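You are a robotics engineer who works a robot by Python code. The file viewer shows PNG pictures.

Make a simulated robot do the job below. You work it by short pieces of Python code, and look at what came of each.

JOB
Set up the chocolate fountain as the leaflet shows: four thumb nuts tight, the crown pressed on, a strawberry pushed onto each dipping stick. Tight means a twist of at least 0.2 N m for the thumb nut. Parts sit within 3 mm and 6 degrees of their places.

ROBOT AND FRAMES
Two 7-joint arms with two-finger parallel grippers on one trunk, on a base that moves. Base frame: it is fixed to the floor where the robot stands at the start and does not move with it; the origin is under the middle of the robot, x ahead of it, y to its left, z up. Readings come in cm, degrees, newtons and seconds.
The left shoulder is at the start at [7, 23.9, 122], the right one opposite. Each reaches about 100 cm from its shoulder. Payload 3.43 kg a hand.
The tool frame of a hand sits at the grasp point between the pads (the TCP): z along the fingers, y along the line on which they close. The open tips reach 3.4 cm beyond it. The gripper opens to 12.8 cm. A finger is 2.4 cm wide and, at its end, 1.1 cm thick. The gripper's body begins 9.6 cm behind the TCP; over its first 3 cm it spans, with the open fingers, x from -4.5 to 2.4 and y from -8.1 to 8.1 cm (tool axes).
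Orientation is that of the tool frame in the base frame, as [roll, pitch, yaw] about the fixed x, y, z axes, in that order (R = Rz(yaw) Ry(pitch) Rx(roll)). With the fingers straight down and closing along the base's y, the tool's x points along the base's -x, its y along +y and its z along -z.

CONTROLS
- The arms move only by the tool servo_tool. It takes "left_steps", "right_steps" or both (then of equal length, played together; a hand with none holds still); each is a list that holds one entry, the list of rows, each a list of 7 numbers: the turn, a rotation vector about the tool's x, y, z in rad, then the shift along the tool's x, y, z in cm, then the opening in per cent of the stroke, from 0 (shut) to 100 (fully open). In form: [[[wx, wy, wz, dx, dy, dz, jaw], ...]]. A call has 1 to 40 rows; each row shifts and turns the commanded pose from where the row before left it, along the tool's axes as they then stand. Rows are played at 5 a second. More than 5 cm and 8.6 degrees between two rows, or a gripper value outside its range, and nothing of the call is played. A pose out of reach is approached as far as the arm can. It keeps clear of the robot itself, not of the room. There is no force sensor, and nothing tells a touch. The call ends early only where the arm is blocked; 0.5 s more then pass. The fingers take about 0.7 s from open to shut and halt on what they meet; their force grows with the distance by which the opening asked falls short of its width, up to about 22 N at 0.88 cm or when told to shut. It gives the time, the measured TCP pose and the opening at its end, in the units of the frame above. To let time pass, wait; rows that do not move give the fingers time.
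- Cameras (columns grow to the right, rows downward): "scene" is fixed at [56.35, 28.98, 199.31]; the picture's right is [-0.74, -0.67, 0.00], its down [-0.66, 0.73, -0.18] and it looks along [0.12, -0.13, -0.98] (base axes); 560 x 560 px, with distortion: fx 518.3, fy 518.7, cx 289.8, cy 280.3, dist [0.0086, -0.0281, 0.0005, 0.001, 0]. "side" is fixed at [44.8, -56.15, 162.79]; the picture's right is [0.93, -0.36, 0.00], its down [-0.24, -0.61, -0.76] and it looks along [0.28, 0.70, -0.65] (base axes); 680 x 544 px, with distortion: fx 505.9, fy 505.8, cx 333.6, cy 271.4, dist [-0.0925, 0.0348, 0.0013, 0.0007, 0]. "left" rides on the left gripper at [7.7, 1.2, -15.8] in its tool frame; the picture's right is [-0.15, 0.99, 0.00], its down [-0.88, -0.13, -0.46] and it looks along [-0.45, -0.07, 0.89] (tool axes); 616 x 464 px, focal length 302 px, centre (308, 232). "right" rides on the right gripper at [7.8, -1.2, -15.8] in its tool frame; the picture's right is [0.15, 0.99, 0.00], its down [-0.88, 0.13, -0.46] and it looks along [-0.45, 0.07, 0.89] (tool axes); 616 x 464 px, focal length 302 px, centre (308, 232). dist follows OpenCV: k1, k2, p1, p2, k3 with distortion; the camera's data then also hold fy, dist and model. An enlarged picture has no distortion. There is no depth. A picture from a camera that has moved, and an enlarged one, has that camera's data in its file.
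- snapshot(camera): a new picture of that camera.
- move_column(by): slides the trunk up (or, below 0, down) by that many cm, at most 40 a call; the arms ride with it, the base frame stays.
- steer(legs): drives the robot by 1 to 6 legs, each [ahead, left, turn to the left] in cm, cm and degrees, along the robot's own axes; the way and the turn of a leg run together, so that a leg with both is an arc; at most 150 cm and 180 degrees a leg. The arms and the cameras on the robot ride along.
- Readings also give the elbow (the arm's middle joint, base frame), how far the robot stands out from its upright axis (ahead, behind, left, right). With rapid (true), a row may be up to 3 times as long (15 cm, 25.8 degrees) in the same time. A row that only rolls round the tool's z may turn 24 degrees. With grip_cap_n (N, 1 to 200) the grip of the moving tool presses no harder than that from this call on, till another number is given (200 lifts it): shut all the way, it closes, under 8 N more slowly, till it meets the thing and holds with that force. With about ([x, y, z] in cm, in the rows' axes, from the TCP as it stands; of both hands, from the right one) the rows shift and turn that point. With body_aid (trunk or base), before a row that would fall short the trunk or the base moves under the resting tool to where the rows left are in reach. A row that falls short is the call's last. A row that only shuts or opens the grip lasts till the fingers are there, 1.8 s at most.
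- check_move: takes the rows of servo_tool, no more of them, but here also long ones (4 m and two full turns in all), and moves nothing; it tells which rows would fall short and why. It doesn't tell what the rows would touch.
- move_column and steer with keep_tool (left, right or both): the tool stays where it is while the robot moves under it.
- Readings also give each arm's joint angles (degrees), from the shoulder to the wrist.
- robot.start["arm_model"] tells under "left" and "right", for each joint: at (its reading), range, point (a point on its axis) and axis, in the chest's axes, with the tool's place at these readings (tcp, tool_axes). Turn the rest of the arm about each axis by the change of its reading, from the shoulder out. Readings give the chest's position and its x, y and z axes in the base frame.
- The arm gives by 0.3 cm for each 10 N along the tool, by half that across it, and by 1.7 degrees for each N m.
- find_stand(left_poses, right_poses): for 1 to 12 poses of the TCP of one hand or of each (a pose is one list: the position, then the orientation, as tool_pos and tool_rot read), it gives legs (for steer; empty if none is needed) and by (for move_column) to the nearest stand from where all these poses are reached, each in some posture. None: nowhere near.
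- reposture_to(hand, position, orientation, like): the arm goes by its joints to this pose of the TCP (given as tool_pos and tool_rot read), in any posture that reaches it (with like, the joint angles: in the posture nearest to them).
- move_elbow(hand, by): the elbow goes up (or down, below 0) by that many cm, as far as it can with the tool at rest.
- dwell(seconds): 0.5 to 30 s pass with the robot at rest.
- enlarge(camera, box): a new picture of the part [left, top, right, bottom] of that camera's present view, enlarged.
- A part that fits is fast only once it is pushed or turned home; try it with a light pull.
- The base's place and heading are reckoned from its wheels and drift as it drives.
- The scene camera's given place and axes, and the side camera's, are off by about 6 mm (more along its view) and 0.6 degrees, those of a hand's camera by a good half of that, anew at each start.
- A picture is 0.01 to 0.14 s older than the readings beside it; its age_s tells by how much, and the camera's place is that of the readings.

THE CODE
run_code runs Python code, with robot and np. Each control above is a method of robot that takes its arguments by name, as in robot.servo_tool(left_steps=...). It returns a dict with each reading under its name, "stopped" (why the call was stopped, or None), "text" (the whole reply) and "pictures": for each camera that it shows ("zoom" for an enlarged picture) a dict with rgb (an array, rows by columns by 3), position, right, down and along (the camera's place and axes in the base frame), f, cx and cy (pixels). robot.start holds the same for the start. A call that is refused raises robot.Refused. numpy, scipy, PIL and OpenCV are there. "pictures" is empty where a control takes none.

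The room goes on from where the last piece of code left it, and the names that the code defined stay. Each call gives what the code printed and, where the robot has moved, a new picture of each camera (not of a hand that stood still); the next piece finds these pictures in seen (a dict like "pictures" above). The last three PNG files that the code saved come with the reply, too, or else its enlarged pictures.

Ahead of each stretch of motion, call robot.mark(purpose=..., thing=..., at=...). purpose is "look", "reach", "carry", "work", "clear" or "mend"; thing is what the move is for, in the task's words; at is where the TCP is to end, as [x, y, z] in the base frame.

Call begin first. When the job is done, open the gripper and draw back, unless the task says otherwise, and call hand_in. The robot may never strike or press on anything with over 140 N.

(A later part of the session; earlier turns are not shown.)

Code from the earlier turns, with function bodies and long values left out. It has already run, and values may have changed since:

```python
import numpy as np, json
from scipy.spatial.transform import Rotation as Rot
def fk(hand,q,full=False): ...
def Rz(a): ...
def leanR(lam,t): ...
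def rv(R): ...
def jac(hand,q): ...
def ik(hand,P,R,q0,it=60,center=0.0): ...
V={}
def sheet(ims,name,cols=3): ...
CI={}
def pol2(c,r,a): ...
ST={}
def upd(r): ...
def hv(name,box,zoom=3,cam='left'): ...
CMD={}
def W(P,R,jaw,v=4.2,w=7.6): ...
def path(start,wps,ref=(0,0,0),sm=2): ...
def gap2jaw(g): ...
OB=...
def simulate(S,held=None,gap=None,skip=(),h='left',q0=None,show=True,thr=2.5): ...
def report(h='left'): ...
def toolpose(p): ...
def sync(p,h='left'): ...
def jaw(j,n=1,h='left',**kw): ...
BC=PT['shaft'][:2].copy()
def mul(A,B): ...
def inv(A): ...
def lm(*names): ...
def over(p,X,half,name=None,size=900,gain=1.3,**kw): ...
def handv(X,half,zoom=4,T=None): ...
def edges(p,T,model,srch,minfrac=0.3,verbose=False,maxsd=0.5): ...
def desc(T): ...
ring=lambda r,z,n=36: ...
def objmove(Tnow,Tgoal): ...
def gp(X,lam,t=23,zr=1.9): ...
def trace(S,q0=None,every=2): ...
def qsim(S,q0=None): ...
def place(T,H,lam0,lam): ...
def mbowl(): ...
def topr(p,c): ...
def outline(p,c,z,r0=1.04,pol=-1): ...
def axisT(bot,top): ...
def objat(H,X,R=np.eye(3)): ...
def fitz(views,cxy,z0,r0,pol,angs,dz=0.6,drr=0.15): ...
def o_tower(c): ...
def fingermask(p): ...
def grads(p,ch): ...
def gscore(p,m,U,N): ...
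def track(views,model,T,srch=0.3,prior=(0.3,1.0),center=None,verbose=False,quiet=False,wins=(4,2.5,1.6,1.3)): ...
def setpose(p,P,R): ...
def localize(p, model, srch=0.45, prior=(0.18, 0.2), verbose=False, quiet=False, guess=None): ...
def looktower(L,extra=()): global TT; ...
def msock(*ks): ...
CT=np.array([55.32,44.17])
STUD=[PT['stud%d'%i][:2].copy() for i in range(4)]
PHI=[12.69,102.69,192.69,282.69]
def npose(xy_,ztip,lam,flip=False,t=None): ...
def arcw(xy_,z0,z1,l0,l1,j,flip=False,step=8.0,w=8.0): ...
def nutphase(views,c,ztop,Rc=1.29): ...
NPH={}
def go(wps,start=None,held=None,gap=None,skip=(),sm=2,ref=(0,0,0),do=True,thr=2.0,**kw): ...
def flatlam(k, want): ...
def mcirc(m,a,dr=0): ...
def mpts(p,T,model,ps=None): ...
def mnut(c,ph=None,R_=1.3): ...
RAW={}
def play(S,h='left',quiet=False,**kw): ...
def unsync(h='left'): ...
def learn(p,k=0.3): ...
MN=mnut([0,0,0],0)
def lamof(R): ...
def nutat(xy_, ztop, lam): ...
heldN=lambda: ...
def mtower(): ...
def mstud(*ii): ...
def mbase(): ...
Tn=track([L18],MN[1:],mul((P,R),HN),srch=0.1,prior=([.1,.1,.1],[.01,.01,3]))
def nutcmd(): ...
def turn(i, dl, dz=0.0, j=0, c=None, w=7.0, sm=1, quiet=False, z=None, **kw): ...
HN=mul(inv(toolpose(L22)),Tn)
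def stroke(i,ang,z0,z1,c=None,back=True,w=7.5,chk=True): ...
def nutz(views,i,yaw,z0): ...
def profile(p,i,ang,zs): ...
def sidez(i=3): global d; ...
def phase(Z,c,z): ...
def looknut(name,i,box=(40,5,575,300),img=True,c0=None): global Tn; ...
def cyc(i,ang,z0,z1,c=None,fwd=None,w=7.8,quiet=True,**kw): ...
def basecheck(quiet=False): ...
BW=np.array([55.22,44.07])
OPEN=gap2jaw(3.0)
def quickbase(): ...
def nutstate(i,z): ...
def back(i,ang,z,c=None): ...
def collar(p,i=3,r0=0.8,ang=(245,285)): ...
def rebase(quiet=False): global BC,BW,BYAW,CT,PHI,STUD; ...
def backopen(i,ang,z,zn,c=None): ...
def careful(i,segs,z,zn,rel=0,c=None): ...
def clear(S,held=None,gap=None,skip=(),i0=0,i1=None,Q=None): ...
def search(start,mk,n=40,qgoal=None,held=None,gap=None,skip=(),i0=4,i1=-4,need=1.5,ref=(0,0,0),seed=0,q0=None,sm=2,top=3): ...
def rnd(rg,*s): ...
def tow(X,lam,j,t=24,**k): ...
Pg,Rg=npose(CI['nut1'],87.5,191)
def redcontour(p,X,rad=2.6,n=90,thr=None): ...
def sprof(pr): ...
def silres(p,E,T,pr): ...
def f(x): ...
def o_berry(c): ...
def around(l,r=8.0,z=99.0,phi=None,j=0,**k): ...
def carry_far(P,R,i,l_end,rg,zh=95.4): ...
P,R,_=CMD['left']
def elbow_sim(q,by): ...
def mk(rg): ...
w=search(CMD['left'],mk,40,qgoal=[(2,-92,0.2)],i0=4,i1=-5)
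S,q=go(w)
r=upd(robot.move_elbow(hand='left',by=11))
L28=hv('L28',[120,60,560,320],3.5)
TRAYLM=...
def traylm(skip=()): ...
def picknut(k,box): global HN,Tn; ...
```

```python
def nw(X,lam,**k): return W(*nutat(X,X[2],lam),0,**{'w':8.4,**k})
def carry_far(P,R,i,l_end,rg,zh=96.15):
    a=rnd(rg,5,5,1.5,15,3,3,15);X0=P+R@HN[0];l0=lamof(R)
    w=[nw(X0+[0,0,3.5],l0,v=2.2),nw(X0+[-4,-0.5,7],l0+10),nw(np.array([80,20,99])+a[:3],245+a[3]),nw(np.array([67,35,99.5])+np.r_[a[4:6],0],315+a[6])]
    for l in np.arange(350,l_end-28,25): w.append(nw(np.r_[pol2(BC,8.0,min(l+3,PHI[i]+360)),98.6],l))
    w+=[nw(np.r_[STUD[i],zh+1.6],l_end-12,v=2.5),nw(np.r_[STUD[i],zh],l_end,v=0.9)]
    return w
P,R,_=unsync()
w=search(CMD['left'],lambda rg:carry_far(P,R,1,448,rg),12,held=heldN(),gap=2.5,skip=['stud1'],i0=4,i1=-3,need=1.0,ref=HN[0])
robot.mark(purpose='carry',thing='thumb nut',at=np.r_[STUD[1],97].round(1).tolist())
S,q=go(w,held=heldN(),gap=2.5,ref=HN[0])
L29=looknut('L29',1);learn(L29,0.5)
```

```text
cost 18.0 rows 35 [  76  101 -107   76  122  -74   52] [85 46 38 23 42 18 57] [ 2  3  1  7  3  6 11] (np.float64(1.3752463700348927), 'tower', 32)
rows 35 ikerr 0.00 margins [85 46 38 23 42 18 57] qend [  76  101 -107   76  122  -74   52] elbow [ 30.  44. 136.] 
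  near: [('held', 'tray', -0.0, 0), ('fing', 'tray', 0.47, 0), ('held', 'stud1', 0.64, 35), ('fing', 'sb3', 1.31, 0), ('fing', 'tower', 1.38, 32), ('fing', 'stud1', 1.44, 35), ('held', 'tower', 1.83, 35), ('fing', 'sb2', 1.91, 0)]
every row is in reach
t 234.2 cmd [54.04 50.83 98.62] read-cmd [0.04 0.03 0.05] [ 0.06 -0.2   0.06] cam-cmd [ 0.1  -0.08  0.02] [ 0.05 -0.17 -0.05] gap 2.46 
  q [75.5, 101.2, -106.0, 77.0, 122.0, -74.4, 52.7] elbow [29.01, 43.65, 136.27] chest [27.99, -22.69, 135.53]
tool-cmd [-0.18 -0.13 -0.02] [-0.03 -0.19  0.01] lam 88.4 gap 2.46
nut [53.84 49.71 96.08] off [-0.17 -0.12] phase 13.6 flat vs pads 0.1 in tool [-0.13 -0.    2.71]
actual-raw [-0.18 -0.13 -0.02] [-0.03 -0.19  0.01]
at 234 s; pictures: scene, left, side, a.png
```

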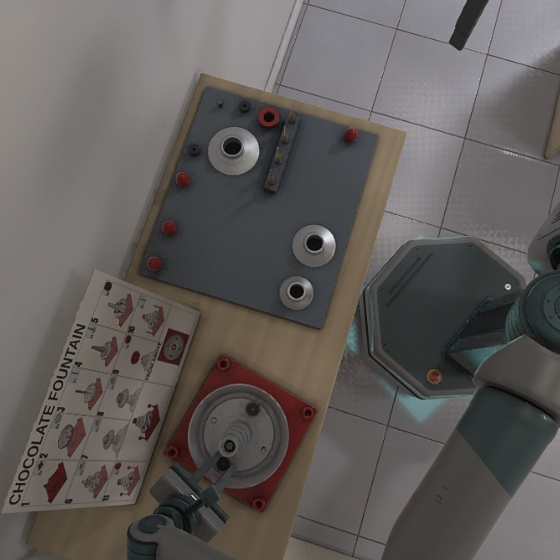

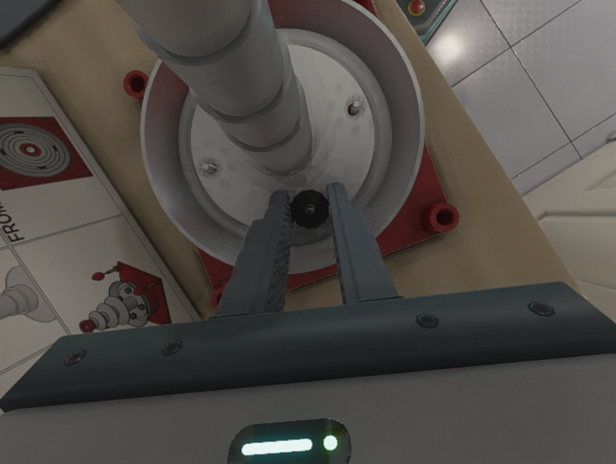

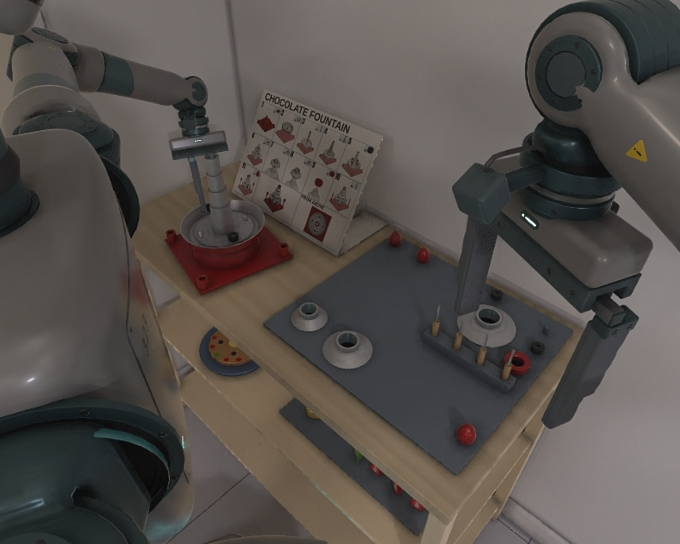

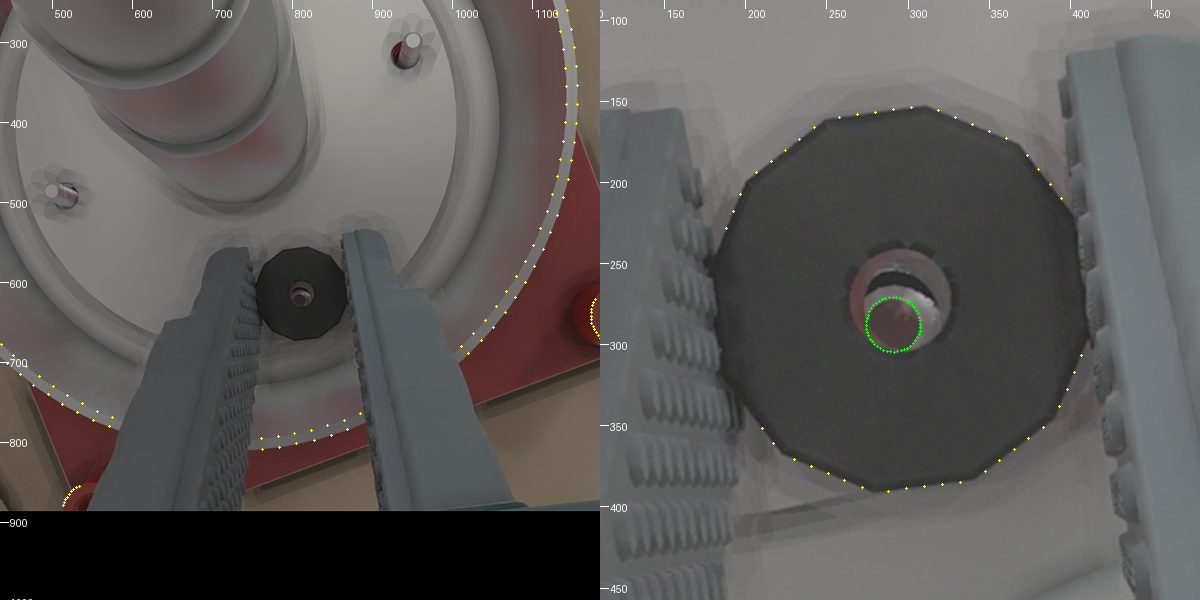

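```python
import inspect, types
names=[k for k,v in globals().items() if isinstance(v,types.FunctionType)]
print(names)
from PIL import Image
Image.new('RGB',(8,8)).save('a.png')
```

```text
['enl', 'least_squares', 'camR', 'ray', 'tri', 'onz', 'T2', 'uv', 'rodr', 'fk', 'Rz', 'leanR', 'rv', 'jac', 'ik', 'margin', 'xy', 'toChest', 'sols', 'segdist', 'armclear', 'mosaic', 'map_coordinates', 'gaussian_filter', 'pose', 'proj', 'rays', 'ray1', 'backz', 'circ', 'crop', 'sheet', 'gray', 'samp', 'fitc', 'pol2', 'showobs', 'fixRt', 'vpose', 'toolR', 'mount', 'bundle', 'addc', 'eqz', 'eqxy', 'tile2px', 'tipobs', 'upd', 'meas', 'hv', 'tp', 'old2new', 'campose', 'W', 'path', 'torows', 'gap2jaw', 'boxpts', 'grippts', 'd_cyl', 'd_seg2', 'rz', 'o_bowl', 'o_tower', 'o_tier', 'o_cyl', 'UV', 'o_leaf', 'chest', 'simulate', 'check', 'play', 'report', 'bowlgrasp', 'moved', 'chk', 'slerp', 'toolpt', 'toolpose', 'sync', 'jaw', '_pose0', 'inframe', 'mul', 'inv', 'edges', 'fitpose', 'track', 'lm', 'localize', 'over', 'fixv', 'handv', 'desc', 'ring', 'objmove', 'gp', 'trace', 'qsim', 'f', 'place', 'mbowl', 'topr', 'outline', 'axisT', 'objat', 'fitz', 'looktower', 'mpts', 'fingermask', 'grads', 'gscore', 'setpose', 'msock', 'npose', 'arcw', 'cyc', 'nutphase', 'go', 'flatlam', 'mnut', 'mcirc', '_play0', 'unsync', 'learn', 'lamof', 'nutat', 'heldN', 'mtower', 'mstud', 'mbase', 'looknut', 'nutcmd', 'turn', 'stroke', 'nutz', 'profile', 'sidez', 'phase', 'basecheck', 'quickbase', 'nutstate', 'back', 'careful', 'collar', 'rebase', 'backopen', 'clear', 'search', 'rnd', 'tow', 'mk', 'redcontour', 'sprof', 'silres', 'o_berry', 'around', 'carry_far', 'elbow_sim', 'traylm', 'picknut', 'nw']
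enl (cam, box, name, rot=0, up=1)
least_squares (fun, x0, jac='2-point', bounds=(-inf, inf), method='trf', ftol=1e-08, xtol=1e-08, gtol=1e-08, x_scale=None, loss='linear', f_scale=1.0, diff_step=None, tr_solver=None, tr_options=None, jac_sparsity=None, max_nfev=None, verbose=0, args=(), kwargs=None, callback=None, workers=None)
camR (p)
ray (p, uv, s=1)
tri (rays)
onz (r, z)
T2 (a, pa, sa, b, pb, sb)
uv (X)
rodr (a, ang)
fk (hand, q, full=False)
Rz (a)
leanR (lam, t)
rv (R)
jac (hand, q)
ik (hand, P, R, q0, it=60, center=0.0)
margin (hand, q)
xy (u, v, z=0)
toChest (P, R, st)
sols (hand, P, R, st, n=25)
segdist (a, b, c, d)
armclear (hand, q, st)
mosaic (cam, box, zoom=6.0, F=None)
map_coordinates (input, coordinates, output=None, order=3, mode='constant', cval=0.0, prefilter=True)
gaussian_filter (input, sigma, order=0, output=None, mode='reflect', cval=0.0, truncate=4.0, *, radius=None, axes=None)
pose (p, cal=None)
proj (p, X, ps=None)
rays (p, U, ps=None)
ray1 (p, u)
backz (p, U, z, ps=None)
circ (c, a=None, n=90)
crop (p, X, half, name=None, size=900, circles=(), pts=(), marks=(), gain=1.0, grid=True, center=None, ret=False)
sheet (ims, name, cols=3)
gray (p, ch=None)
samp (g, U)
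fitc (p, c, pol=0, srch=0.3, dr=0.15, ang=None, ch=None, w=2.5, n=72, fixr=False, thr=1.0)
pol2 (c, r, a)
showobs (vk, name, X, half, size=1100)
fixRt (fx)
vpose (vk, cal, fx, vn)
toolR (rot)
mount (h, c=None)
bundle (verbose=True)
addc (vk, names, srch=0.4, show=False)
eqz (*ks, s=0.01)
eqxy (*ks, s=0.01)
tile2px (p, X, half, size, q)
tipobs (vk, gap, U, sg=2.0)
upd (r)
meas (h='left')
hv (name, box, zoom=3, cam='left')
tp (*obs)
old2new (X)
campose (h='left', p=None)
W (P, R, jaw, v=4.2, w=7.6)
path (start, wps, ref=(0, 0, 0), sm=2)
torows (S)
gap2jaw (g)
boxpts (x, y, z, d=0.8)
grippts (gap)
d_cyl (P, c, r, z0, z1)
d_seg2 (P, a, b, t)
rz (P, c)
o_bowl (c)
o_tower (c)
o_tier (c, r, R)
o_cyl (c, r, h)
UV (P)
o_leaf (P)
chest ()
simulate (S, held=None, gap=None, skip=(), h='left', q0=None, show=True, thr=2.5)
check (S, h='left')
play (S, h='left', quiet=False, **kw)
report (h='left')
bowlgrasp (al=194.7, Lc=1.75, sl=32.1)
moved (P, R, c0, c1, dyaw)
chk (start, wps, h='left')
slerp (a, b, t)
toolpt (p, X)
toolpose (p)
sync (p, h='left')
jaw (j, n=1, h='left', **kw)
_pose0 (p, cal=None)
inframe (p, T)
mul (A, B)
inv (A)
edges (p, T, model, srch, minfrac=0.3, verbose=False, maxsd=0.5)
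fitpose (data, T, prior=(0.5, 3.0), center=None, free=None)
track (views, model, T, srch=0.3, prior=(0.3, 1.0), center=None, verbose=False, quiet=False, wins=(4, 2.5, 1.6, 1.3))
lm (*names)
localize (p, model, srch=0.45, prior=(0.18, 0.2), verbose=False, quiet=False, guess=None)
over (p, X, half, name=None, size=900, gain=1.3, **kw)
fixv (cam, X, half, zoom=6)
handv (X, half, zoom=4, T=None)
desc (T)
ring (r, z, n=36)
objmove (Tnow, Tgoal)
gp (X, lam, t=23, zr=1.9)
trace (S, q0=None, every=2)
qsim (S, q0=None)
f (x)
place (T, H, lam0, lam)
mbowl ()
topr (p, c)
outline (p, c, z, r0=1.04, pol=-1)
axisT (bot, top)
objat (H, X, R=array([[1., 0., 0.],
       [0., 1., 0.],
       [0., 0., 1.]]))
fitz (views, cxy, z0, r0, pol, angs, dz=0.6, drr=0.15)
looktower (L, extra=())
mpts (p, T, model, ps=None)
fingermask (p)
grads (p, ch)
gscore (p, m, U, N)
setpose (p, P, R)
msock (*ks)
npose (xy_, ztip, lam, flip=False, t=None)
arcw (xy_, z0, z1, l0, l1, j, flip=False, step=8.0, w=8.0)
nutphase (views, c, ztop, Rc=1.29)
go (wps, start=None, held=None, gap=None, skip=(), sm=2, ref=(0, 0, 0), do=True, thr=2.0, **kw)
flatlam (k, want)
mnut (c, ph=None, R_=1.3)
mcirc (m, a, dr=0)
_play0 (S, h='left', quiet=False, **kw)
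unsync (h='left')
learn (p, k=0.3)
lamof (R)
nutat (xy_, ztop, lam)
heldN ()
mtower ()
mstud (*ii)
mbase ()
looknut (name, i, box=(40, 5, 575, 300), img=True, c0=None)
nutcmd ()
turn (i, dl, dz=0.0, j=0, c=None, w=7.0, sm=1, quiet=False, z=None, **kw)
stroke (i, ang, z0, z1, c=None, back=True, w=7.5, chk=True)
nutz (views, i, yaw, z0)
profile (p, i, ang, zs)
sidez (i=3)
phase (Z, c, z)
basecheck (quiet=False)
quickbase ()
nutstate (i, z)
back (i, ang, z, c=None)
careful (i, segs, z, zn, rel=0, c=None)
collar (p, i=3, r0=0.8, ang=(245, 285))
rebase (quiet=False)
backopen (i, ang, z, zn, c=None)
clear (S, held=None, gap=None, skip=(), i0=0, i1=None, Q=None)
search (start, mk, n=40, qgoal=None, held=None, gap=None, skip=(), i0=4, i1=-4, need=1.5, ref=(0, 0, 0), seed=0, q0=None, sm=2, top=3)
rnd (rg, *s)
tow (X, lam, j, t=24, **k)
mk (rg)
redcontour (p, X, rad=2.6, n=90, thr=None)
sprof (pr)
silres (p, E, T, pr)
o_berry (c)
around (l, r=8.0, z=99.0, phi=None, j=0, **k)
carry_far (P, R, i, l_end, rg, zh=96.15)
elbow_sim (q, by)
traylm (skip=())
picknut (k, box)
nw (X, lam, **k)
at 234 s; pictures: a.png
```

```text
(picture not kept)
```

```python
Image.new('RGB',(8,8)).save('a.png')
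```

```text
at 234 s; pictures: a.png
```

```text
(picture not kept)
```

```python
Image.new('RGB',(8,8)).save('a.png')
```

```text
at 234 s; pictures: a.png
```

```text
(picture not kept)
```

```python
print(list(OB.keys()));print(list(CI.keys()));print(TRAYLM.keys());print(STUD,PHI,BC,BW,CT)
Image.new('RGB',(8,8)).save('a.png')
```

```text
['wall', 'tray', 'leaf', 'bowl', 'tower', 'crown', 'tierS', 'tierM', 'tierL', 'sb1', 'stud0', 'nut2', 'sb2', 'stud1', 'nut3', 'sb3', 'stud2', 'sb4', 'stick1', 'stick2', 'stick3', 'stick4', 'nutS3']
['bowl_rimO', 'bowl_floor', 'bowl_c', 'bowl_h1', 'bowl_h2', 'bowl_h3', 'bowl_h4', 'tow_fl', 'tow_topO', 'tow_topI', 'tow_h1', 'tow_h2', 'tS_O', 'tS_I', 'tS_B', 'tM_O', 'tM_I', 'tM_B', 'tL_O', 'tL_I', 'tL_B', 'cr_O', 'sockFR', 'sockFL', 'sockNR', 'sockNL', 'nut1', 'nut2', 'nut3', 'nut4', 'aug_top']
dict_keys(['nut2', 'nut3', 'tL', 'cr', 'tM', 'tS'])
[array([60.93, 45.42]), array([54.01, 49.83]), array([49.59, 42.92]), array([56.51, 38.51])] [np.float64(12.50004310410849), np.float64(102.50004310410849), np.float64(192.5000431041085), np.float64(282.50004310410844)] [55.26 44.17] [55.25 44.06] [55.26 44.19]
at 234 s; pictures: a.png
```

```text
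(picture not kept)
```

```python
print(CMD['left'][0],RAW['left'][0],HN[0],desc(Tn))
L=looknut('L30',1)
print(toolpose(L)[0],toolpose(L29)[0], nutcmd())
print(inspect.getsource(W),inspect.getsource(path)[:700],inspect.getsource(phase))
```

```text
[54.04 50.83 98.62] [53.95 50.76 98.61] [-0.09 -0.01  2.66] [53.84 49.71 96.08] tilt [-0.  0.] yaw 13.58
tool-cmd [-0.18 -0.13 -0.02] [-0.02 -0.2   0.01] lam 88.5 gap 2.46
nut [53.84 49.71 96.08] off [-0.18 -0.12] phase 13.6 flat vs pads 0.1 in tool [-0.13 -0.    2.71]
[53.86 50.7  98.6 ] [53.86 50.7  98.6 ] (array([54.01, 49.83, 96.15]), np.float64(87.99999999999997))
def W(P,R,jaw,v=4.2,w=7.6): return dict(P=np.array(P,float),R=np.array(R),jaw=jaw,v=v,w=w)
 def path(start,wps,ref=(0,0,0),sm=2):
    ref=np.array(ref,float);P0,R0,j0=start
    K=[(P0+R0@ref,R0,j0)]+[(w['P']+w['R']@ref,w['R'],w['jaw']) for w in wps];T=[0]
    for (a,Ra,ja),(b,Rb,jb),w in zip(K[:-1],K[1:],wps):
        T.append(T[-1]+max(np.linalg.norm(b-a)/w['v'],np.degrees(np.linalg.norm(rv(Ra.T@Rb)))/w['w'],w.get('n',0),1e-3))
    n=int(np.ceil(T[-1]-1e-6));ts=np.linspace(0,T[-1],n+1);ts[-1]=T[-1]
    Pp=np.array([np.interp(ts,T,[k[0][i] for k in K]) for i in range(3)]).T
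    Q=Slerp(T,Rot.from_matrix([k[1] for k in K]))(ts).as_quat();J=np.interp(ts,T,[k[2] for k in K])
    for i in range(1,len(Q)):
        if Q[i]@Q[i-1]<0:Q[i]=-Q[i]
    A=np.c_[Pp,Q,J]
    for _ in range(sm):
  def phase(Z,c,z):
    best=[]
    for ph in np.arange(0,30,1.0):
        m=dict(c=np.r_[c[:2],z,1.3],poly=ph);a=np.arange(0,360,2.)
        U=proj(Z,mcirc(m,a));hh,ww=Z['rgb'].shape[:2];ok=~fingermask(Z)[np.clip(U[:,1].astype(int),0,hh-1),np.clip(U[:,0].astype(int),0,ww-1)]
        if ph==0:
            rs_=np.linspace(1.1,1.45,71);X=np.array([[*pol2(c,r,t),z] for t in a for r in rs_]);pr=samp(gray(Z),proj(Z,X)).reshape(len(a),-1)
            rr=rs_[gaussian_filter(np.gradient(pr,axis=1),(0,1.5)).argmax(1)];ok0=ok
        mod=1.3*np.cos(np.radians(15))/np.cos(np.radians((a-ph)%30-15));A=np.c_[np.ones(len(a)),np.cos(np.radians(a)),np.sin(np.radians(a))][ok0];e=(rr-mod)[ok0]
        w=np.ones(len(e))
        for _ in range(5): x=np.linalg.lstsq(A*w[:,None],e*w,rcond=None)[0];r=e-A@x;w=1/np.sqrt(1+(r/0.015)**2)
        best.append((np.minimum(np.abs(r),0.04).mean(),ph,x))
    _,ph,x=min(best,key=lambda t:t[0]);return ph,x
at 234 s; pictures: a.png
```

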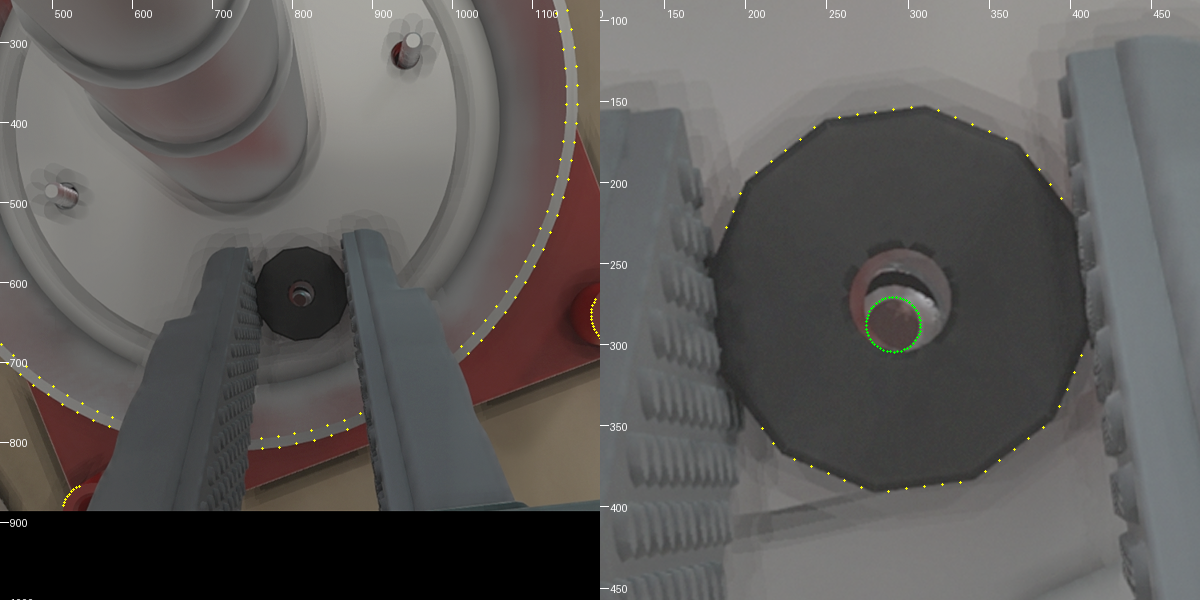

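```python
sync(L);HN=mul(inv(toolpose(L)),Tn);print(HN[0])
S=turn(1,28,z=95.82,w=6);simulate(S,thr=0.8,skip=('stud1',))
robot.mark(purpose='carry',thing='thumb nut',at=[float(v) for v in S[-1][0]])
play(S);L=looknut('L31',1)
```

```text
sync [-0.18 -0.13 -0.02] [-0.02 -0.2   0.01]
[-0.13 -0.    2.71]
rows 6 ikerr 0.01 margins [95 40 39 61 37 41 97] qend [  75  107 -108   83  127  -62   75] elbow [ 25.  43. 137.] 
  near: []
t 235.7 cmd [53.57 50.71 98.35] read-cmd [ 0.34  0.13 -0.05] [-0.11 -0.05  0.05] cam-cmd [0.41 0.12 0.11] [-0.27  0.06 -0.  ] gap 2.46 
  q [76.6, 106.7, -108.9, 82.3, 126.5, -62.6, 75.2] elbow [24.92, 42.58, 136.77] chest [27.78, -22.67, 135.7]
tool-cmd [ 0.05 -0.03 -0.01] [-0.11  0.03 -0.06] lam 116.2 gap 2.46
nut [54.06 49.8  95.82] off [ 0.05 -0.03] phase 11.5 flat vs pads 0.3 in tool [-0.13 -0.    2.7 ]
at 236 s; pictures: scene, left, side, a.png
```

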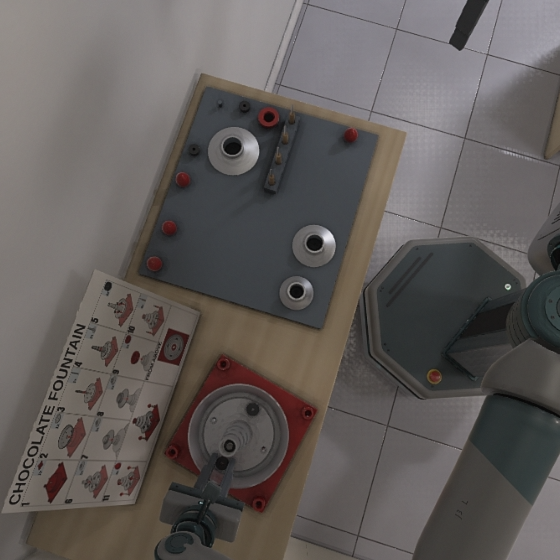

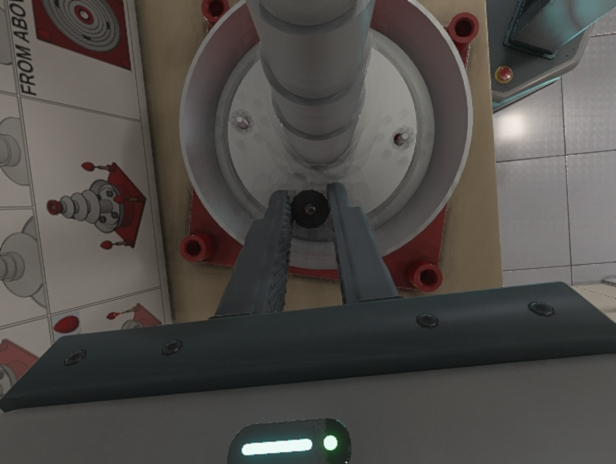

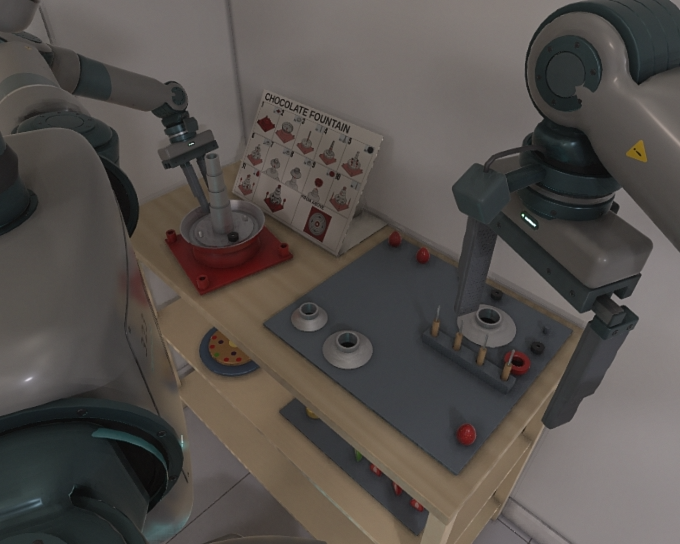

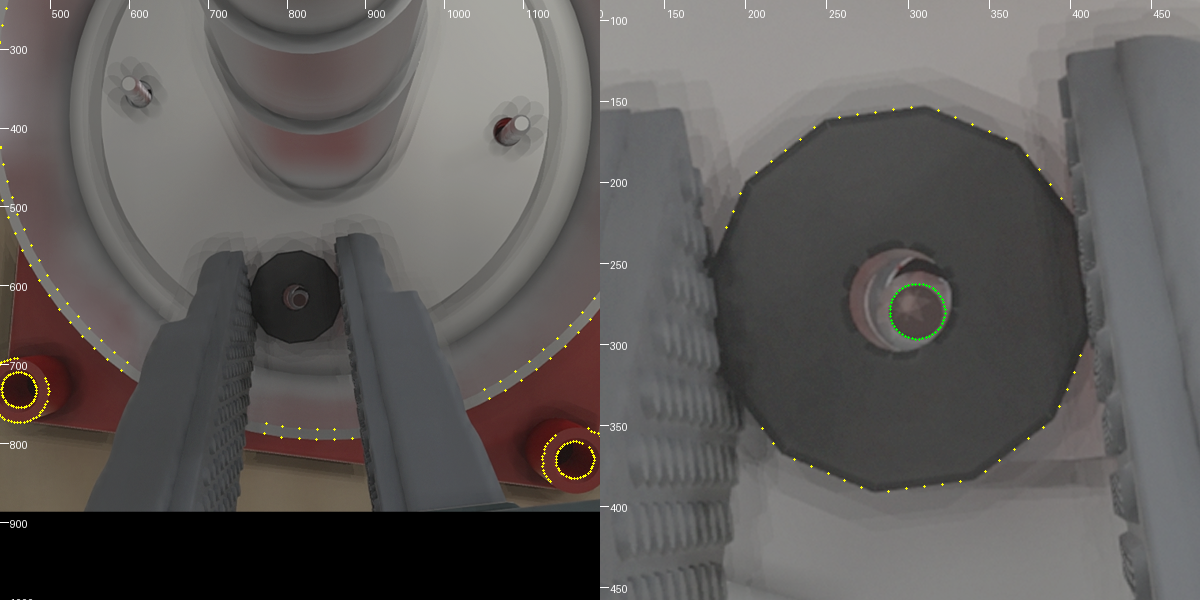

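```python
learn(L);sync(L)
S=turn(1,46,z=94.6,w=6);simulate(S,thr=0.8,skip=('stud1',))
robot.mark(purpose='carry',thing='thumb nut',at=[float(v) for v in S[-1][0]])
play(S);L=looknut('L32',1)
```

```text
actual-raw [-0.04 -0.1  -0.02] [-0.12 -0.08 -0.05]
sync [ 0.05 -0.03 -0.01] [-0.11  0.03 -0.06]
rows 9 ikerr 0.02 margins [94 33 37 46 37 53 49] qend [  66  114 -108   98  122  -32  123] elbow [ 21.  42. 140.] 
  near: []
t 238.1 cmd [53.07 50.13 97.12] read-cmd [0.28 0.1  0.11] [ 0.24  0.21 -0.55] cam-cmd [0.27 0.13 0.05] [ 0.18  0.21 -0.52] gap 2.48 
  q [67.7, 113.6, -109.0, 97.9, 121.1, -33.1, 122.6] elbow [20.59, 41.57, 140.63] chest [27.81, -22.7, 135.97]
tool-cmd [ 0.05 -0.    0.09] [ 0.24  0.24 -0.5 ] lam 162.1 gap 2.48
nut [54.03 49.84 94.68] off [0.02 0.01] phase 25.3 flat vs pads -1.8 in tool [-0.15 -0.01  2.7 ]
at 238 s; pictures: scene, left, side, a.png
```

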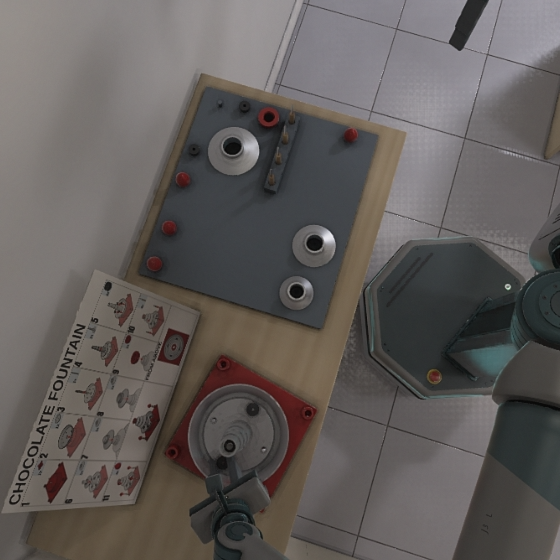

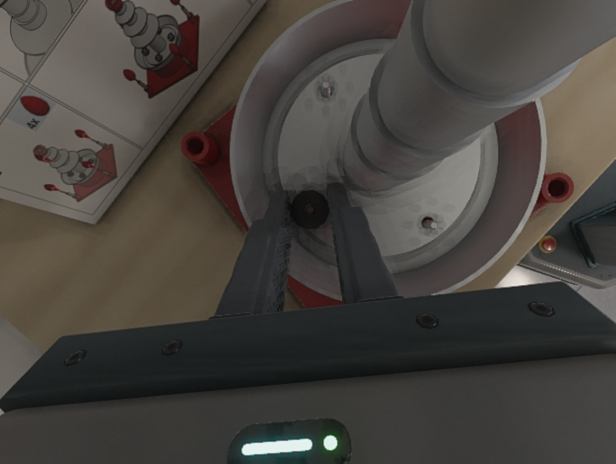

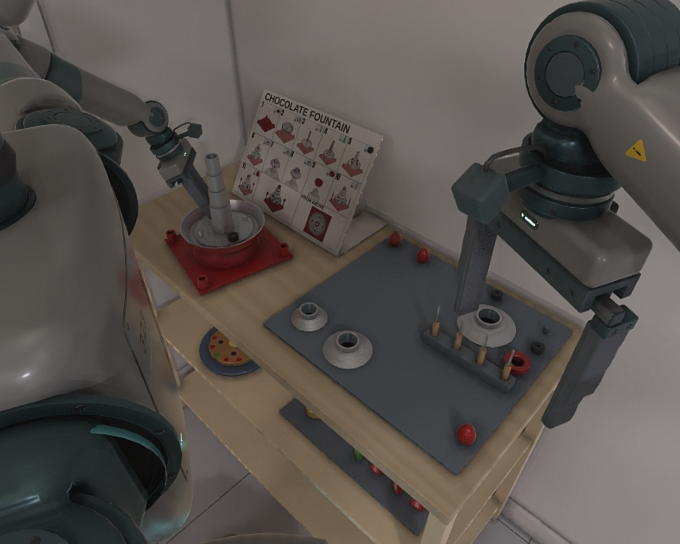

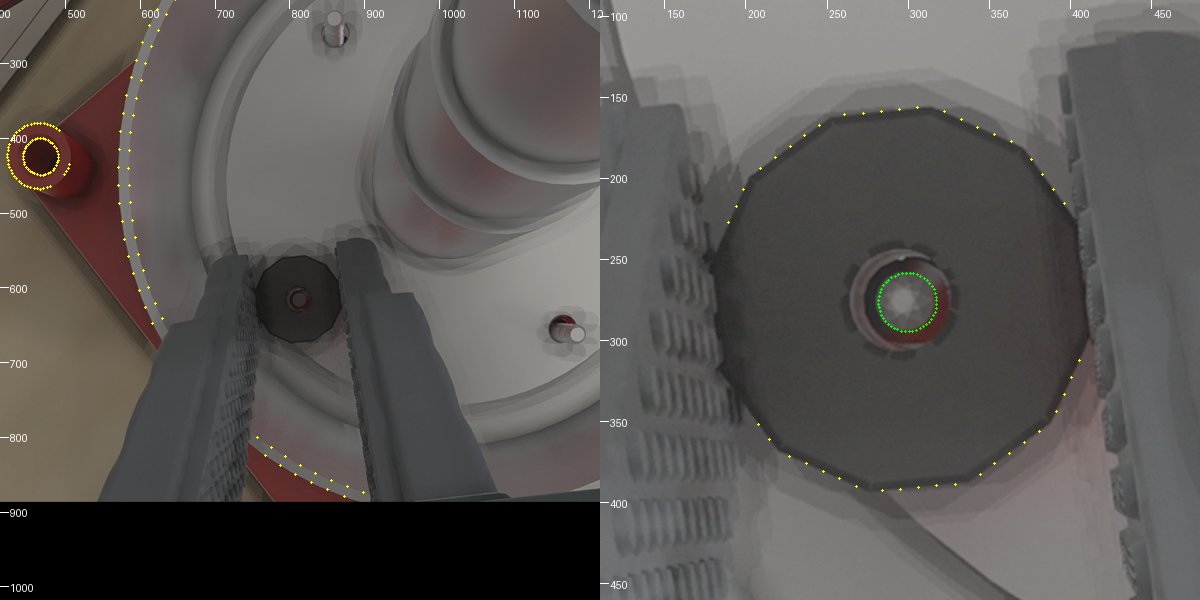

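```python
S=turn(1,-120,z=94.54,w=7.5);simulate(S,thr=0.8,skip=('stud1',))
robot.mark(purpose='work',thing='thumb nut',at=[float(v) for v in S[-1][0]])
play(S);L=looknut('L33',1);print(quickbase())
```

```text
rows 17 ikerr 0.01 margins [89 34 34 46 37 32 49] qend [  81   93 -111   76  108  -83   20] elbow [ 35.  44. 135.] 
  near: [('fing', 'tower', 0.75, 17)]
t 241.9 cmd [54.74 50.5  97.06] read-cmd [0.1  0.12 0.18] [-0.    0.3   0.28] cam-cmd [0.31 0.13 0.14] [0.12 0.39 0.37] gap 2.48 
  q [76.4, 93.1, -106.4, 75.9, 107.8, -83.8, 20.2] elbow [35.03, 43.79, 134.82] chest [27.94, -22.83, 135.69]
tool-cmd [-0.01  0.01  0.1 ] [-0.12  0.33  0.38] lam 42.3 gap 2.48
nut [54.02 49.85 94.66] off [0.   0.02] phase 26.6 flat vs pads -0.7 in tool [-0.15 -0.    2.68]
(array([-0.05, -0.04]), np.float64(-0.06623797278529872))
at 242 s; pictures: scene, left, side, a.png
```

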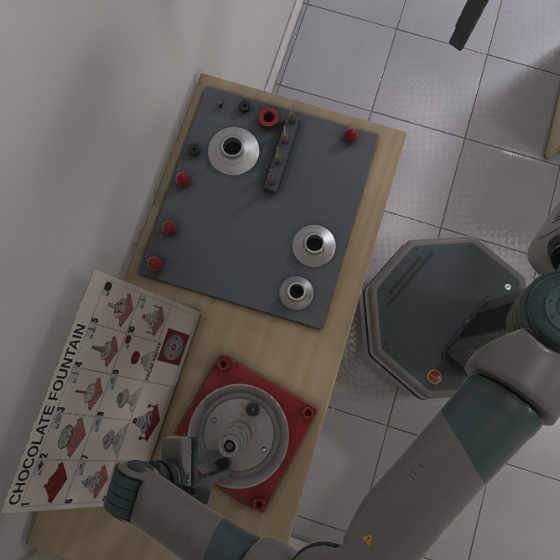

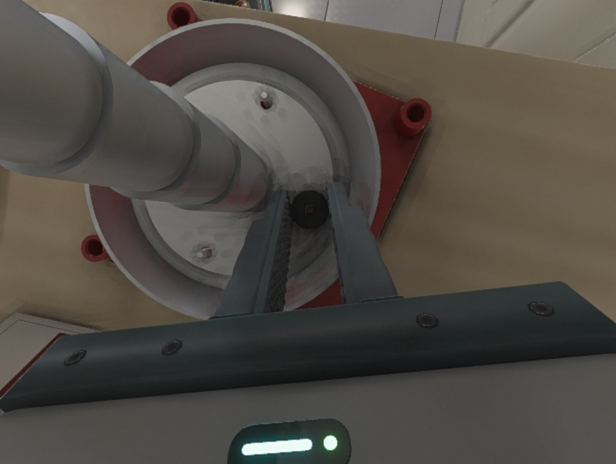

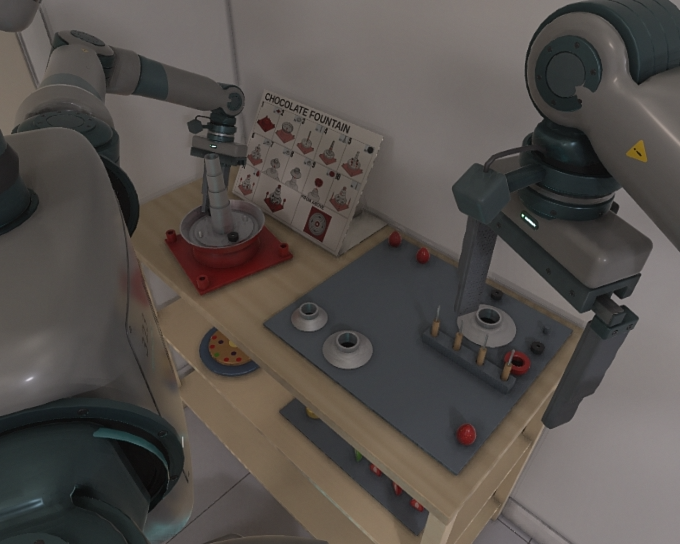

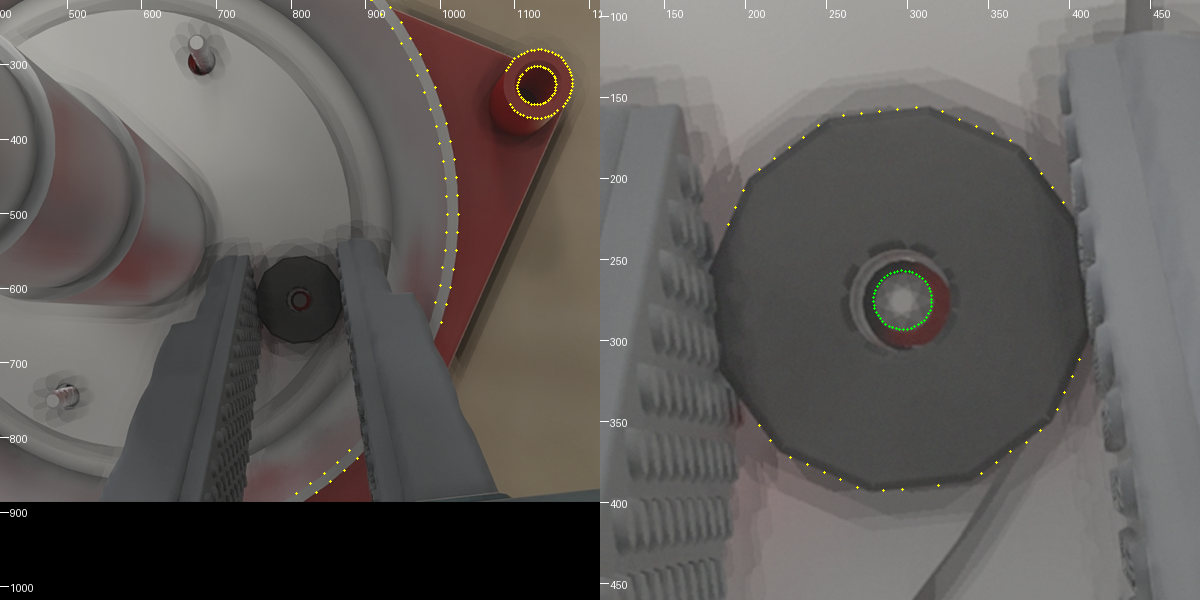

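```python
HN=(np.array([0.0,0,2.62]),HN[1])
NST={}
def regrip(i,l0,zn,c=None,w=8.3):
    # open and wind back to lean l0; look; take the measured pose as the commanded one
    P,R,j=CMD['left'];ang=(l0-lamof(R))%360
    S=[(P,R,j),(P,R,OPEN)]+turn(i,ang,j=OPEN,c=c,z=zn,w=w)[1:]
    play(S,quiet=True);ph,rel=nutstate(i,zn);learn0(V['Lq']);P,R=toolpose(V['Lq']);CMD['left']=(P,R,OPEN);return ph,rel
def learn0(p,k=0.3):
    P,R=toolpose(p);P0,R0=RAW['left'];e=P-P0;w=rv(R@R0.T)
    RAW['left']=(P0+k*e,Rot.from_rotvec(k*w).as_matrix()@R0)
def shutturn(i,ang,z0,z1,c=None,w=7.8,rel=0):
    c=STUD[i] if c is None else c;keep=CMD['left'];P,R,_=keep
    R1=Rz(rel+0.0)@R;R1=Rz(lamof(R1)-lamof(HN[1].T))@HN[1].T;P1=np.r_[c,z0]-R1@HN[0]
    S=[(P,R,OPEN),(P1,R1,OPEN),(P1,R1,0.)]
    CMD['left']=S[-1];S+=turn(i,-ang,c=c,z=z1,w=w)[1:];CMD['left']=keep
    return play(S,quiet=True)
print(HN[1].T, leanR(lamof(HN[1].T),24))
zn=94.66
robot.mark(purpose='work',thing='thumb nut',at=[float(v) for v in CMD['left'][0]])
for k in range(2,4):
    ph,rel=regrip(1,162.3,zn);shutturn(1,120,zn,zn-0.04,rel=rel if abs(rel)<6 else 0);zn-=0.0333
    print(k,end='');nutstate(1,zn)
print(quickbase());L=looknut('L34',1)
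```

```text
[[-0.24 -0.97 -0.11]
 [-0.88  0.26 -0.39]
 [ 0.41 -0.   -0.91]] [[-0.24 -0.97 -0.11]
 [-0.88  0.26 -0.39]
 [ 0.41  0.   -0.91]]
  lam 162.5 gap 3.03 nut z 94.66 off [0.02 0.01] phase 26.7 rel -0.8 err [-0.05 -0.01 -0.03] [0.06 0.11 0.11] intool [ 0.07 -0.04  2.62]
2  lam 41.1 gap 2.43 nut z 94.63 off [0.01 0.01] phase 26.5 rel 0.4 err [0.05 0.04 0.03] [0.11 0.25 0.  ] intool [ 0.03 -0.    2.65]
  lam 162.2 gap 3.04 nut z 94.63 off [0.02 0.01] phase 26.3 rel -0.9 err [0.12 0.02 0.12] [0.05 0.32 0.05] intool [-0.12  0.03  2.69]
3  lam 41.8 gap 2.43 nut z 94.59 off [0.   0.01] phase 26.4 rel -0.3 err [-0.04 -0.    0.08] [-0.24  0.1   0.22] intool [-0.08 -0.01  2.67]
(array([-0.03, -0.03]), np.float64(0.037185139146065284))
tool-cmd [-0.03 -0.    0.08] [-0.23  0.1   0.21] lam 41.7 gap 2.43
nut [54.02 49.84 94.59] off [0.   0.01] phase 26.4 flat vs pads -0.3 in tool [-0.08 -0.01  2.67]
at 259 s; pictures: scene, side, a.png
```

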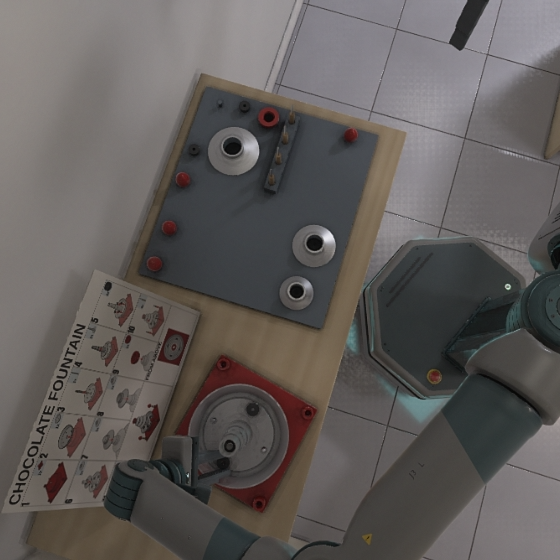

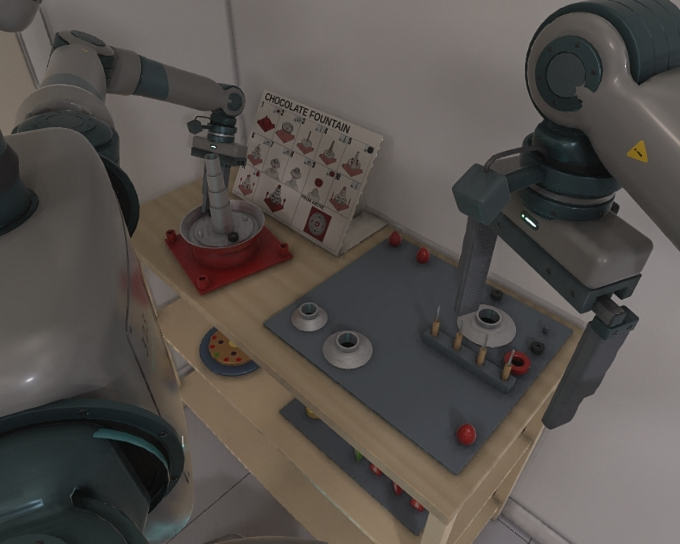

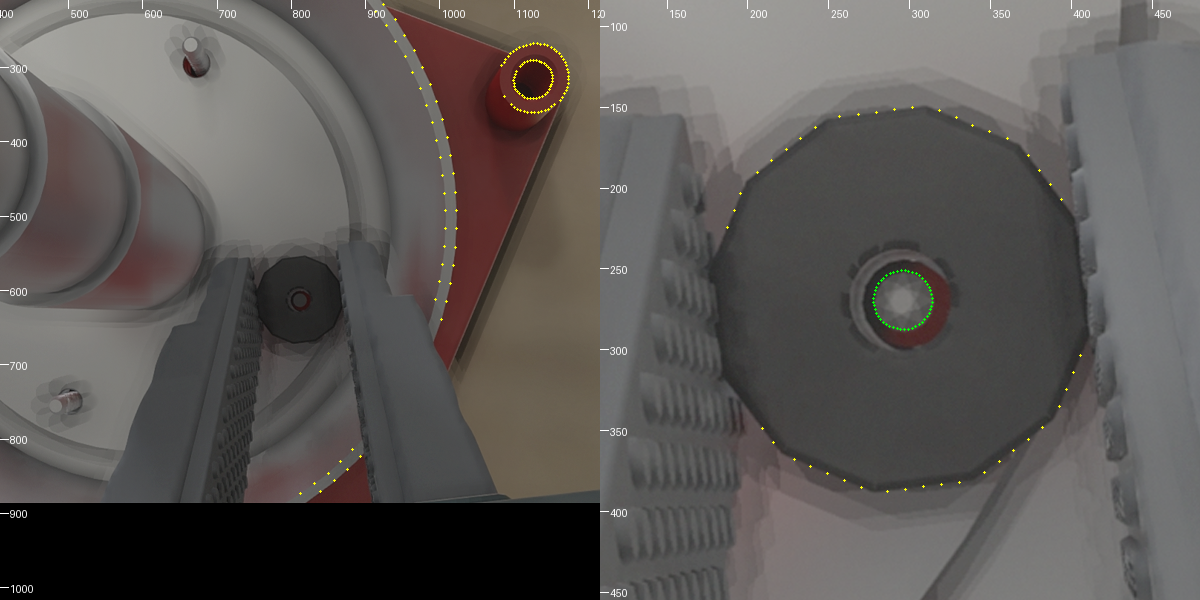

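```python
def strokes(i,n,l0,ang,zn,ph0=None,c=None,k0=0):
    for k in range(n):
        ph,rel=regrip(i,l0,zn,c=c)
        if ph0 is not None and abs((ph-ph0+15)%30-15)>4: print('nut dragged?');return zn,False
        shutturn(i,ang,zn,zn-ang/3600-0.005,rel=rel if abs(rel)<6 else 0,c=c);zn-=ang/3600
        print(k0+k,end='');ph0,rel=nutstate(i,zn)
        if abs(rel)>3.5: print('lag');return zn,False
    return zn,True
zn,ok=strokes(1,8,161.7,120,94.59,26.4,k0=4)
print(zn,quickbase(),ST['left_joint angles']);L=looknut('L35',1)
```

```text
lam 161.7 gap 3.04 nut z 94.59 off [0.02 0.01] phase 26.3 rel -0.5 err [ 0.02 -0.01 -0.05] [-0.12 -0.26  0.12] intool [-0.   -0.02  2.57]
4  lam 41.0 gap 2.42 nut z 94.56 off [0.01 0.01] phase 26.2 rel 0.2 err [0.02 0.02 0.02] [0.05 0.15 0.03] intool [ 0.01 -0.    2.64]
  lam 161.2 gap 3.04 nut z 94.56 off [0.02 0.02] phase 26.2 rel 0.1 err [ 0.02 -0.08  0.06] [-0.13 -0.04 -0.28] intool [-0.05 -0.1   2.66]
5  lam 41.2 gap 2.45 nut z 94.53 off [0.01 0.01] phase 26.5 rel 0.3 err [ 0.04  0.05 -0.09] [ 0.19 -0.09  0.18] intool [ 0.09 -0.01  2.55]
  lam 161.4 gap 3.02 nut z 94.52 off [0.02 0.01] phase 26.3 rel -0.1 err [ 0.04 -0.05 -0.03] [-0.02  0.43  0.05] intool [-0.   -0.07  2.58]
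6  lam 42.0 gap 2.42 nut z 94.49 off [0.01 0.01] phase 26.7 rel -0.3 err [-0.03  0.01  0.02] [-0.07 -0.21  0.32] intool [-0.03 -0.01  2.62]
  lam 162.8 gap 3.02 nut z 94.49 off [0.02 0.01] phase 26.6 rel -1.2 err [-0.04 -0.04  0.02] [ 0.41 -0.2   0.09] intool [ 0.03 -0.05  2.65]
7  lam 41.8 gap 2.44 nut z 94.46 off [0.01 0.01] phase 26.7 rel -0.1 err [0.04 0.05 0.07] [-0.19  0.2   0.16] intool [ 0.01 -0.    2.69]
  lam 160.3 gap 3.05 nut z 94.46 off [0.02 0.02] phase 26.5 rel 1.2 err [ 0.08 -0.05  0.03] [-0.58 -0.01 -0.22] intool [-0.09 -0.08  2.62]
8  lam 42.0 gap 2.44 nut z 94.43 off [0.01 0.01] phase 26.9 rel -0.1 err [0.03 0.06 0.06] [-0.08  0.02  0.41] intool [ 0.01 -0.01  2.68]
  lam 162.4 gap 3.02 nut z 94.42 off [0.02 0.02] phase 26.7 rel -0.7 err [-0.01  0.01  0.08] [ 0.36 -0.11 -0.13] intool [-0.01 -0.    2.71]
9  lam 41.9 gap 2.48 nut z 94.39 off [0.01 0.01] phase 27.2 rel 0.3 err [ 0.1   0.11 -0.02] [ 0.08 -0.02  0.35] intool [ 0.14 -0.01  2.65]
  lam 161.0 gap 3.04 nut z 94.39 off [0.02 0.02] phase 27.1 rel 1.1 err [0.03 0.06 0.01] [-0.31  0.13  0.06] intool [0.   0.03 2.63]
10  lam 42.2 gap 2.43 nut z 94.37 off [0.01 0.01] phase 27.1 rel -0.1 err [ 0.02  0.03 -0.04] [ 0.18 -0.12  0.22] intool [ 0.05 -0.01  2.57]
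  lam 161.9 gap 3.03 nut z 94.36 off [0.03 0.02] phase 27.2 rel 0.3 err [ 0.03 -0.15 -0.02] [ 0.19  0.18 -0.09] intool [-0.03 -0.16  2.57]
11  lam 42.7 gap 2.42 nut z 94.32 off [0.01 0.01] phase 27.7 rel 0.0 err [ 0.03  0.05 -0.03] [-0.17 -0.03  0.15] intool [ 0.05 -0.01  2.6 ]
94.32333333333335 (array([-0.06, -0.02]), np.float64(0.3123311748206215)) [77.4, 93.2, -107.5, 75.8, 107.9, -83.3, 19.7]
tool-cmd [ 0.03  0.05 -0.03] [-0.18 -0.01  0.14] lam 42.7 gap 2.42
nut [54.02 49.84 94.33] off [0.01 0.01] phase 27.7 flat vs pads -0.0 in tool [ 0.05 -0.01  2.6 ]
at 328 s; pictures: scene, left, side, a.png
```

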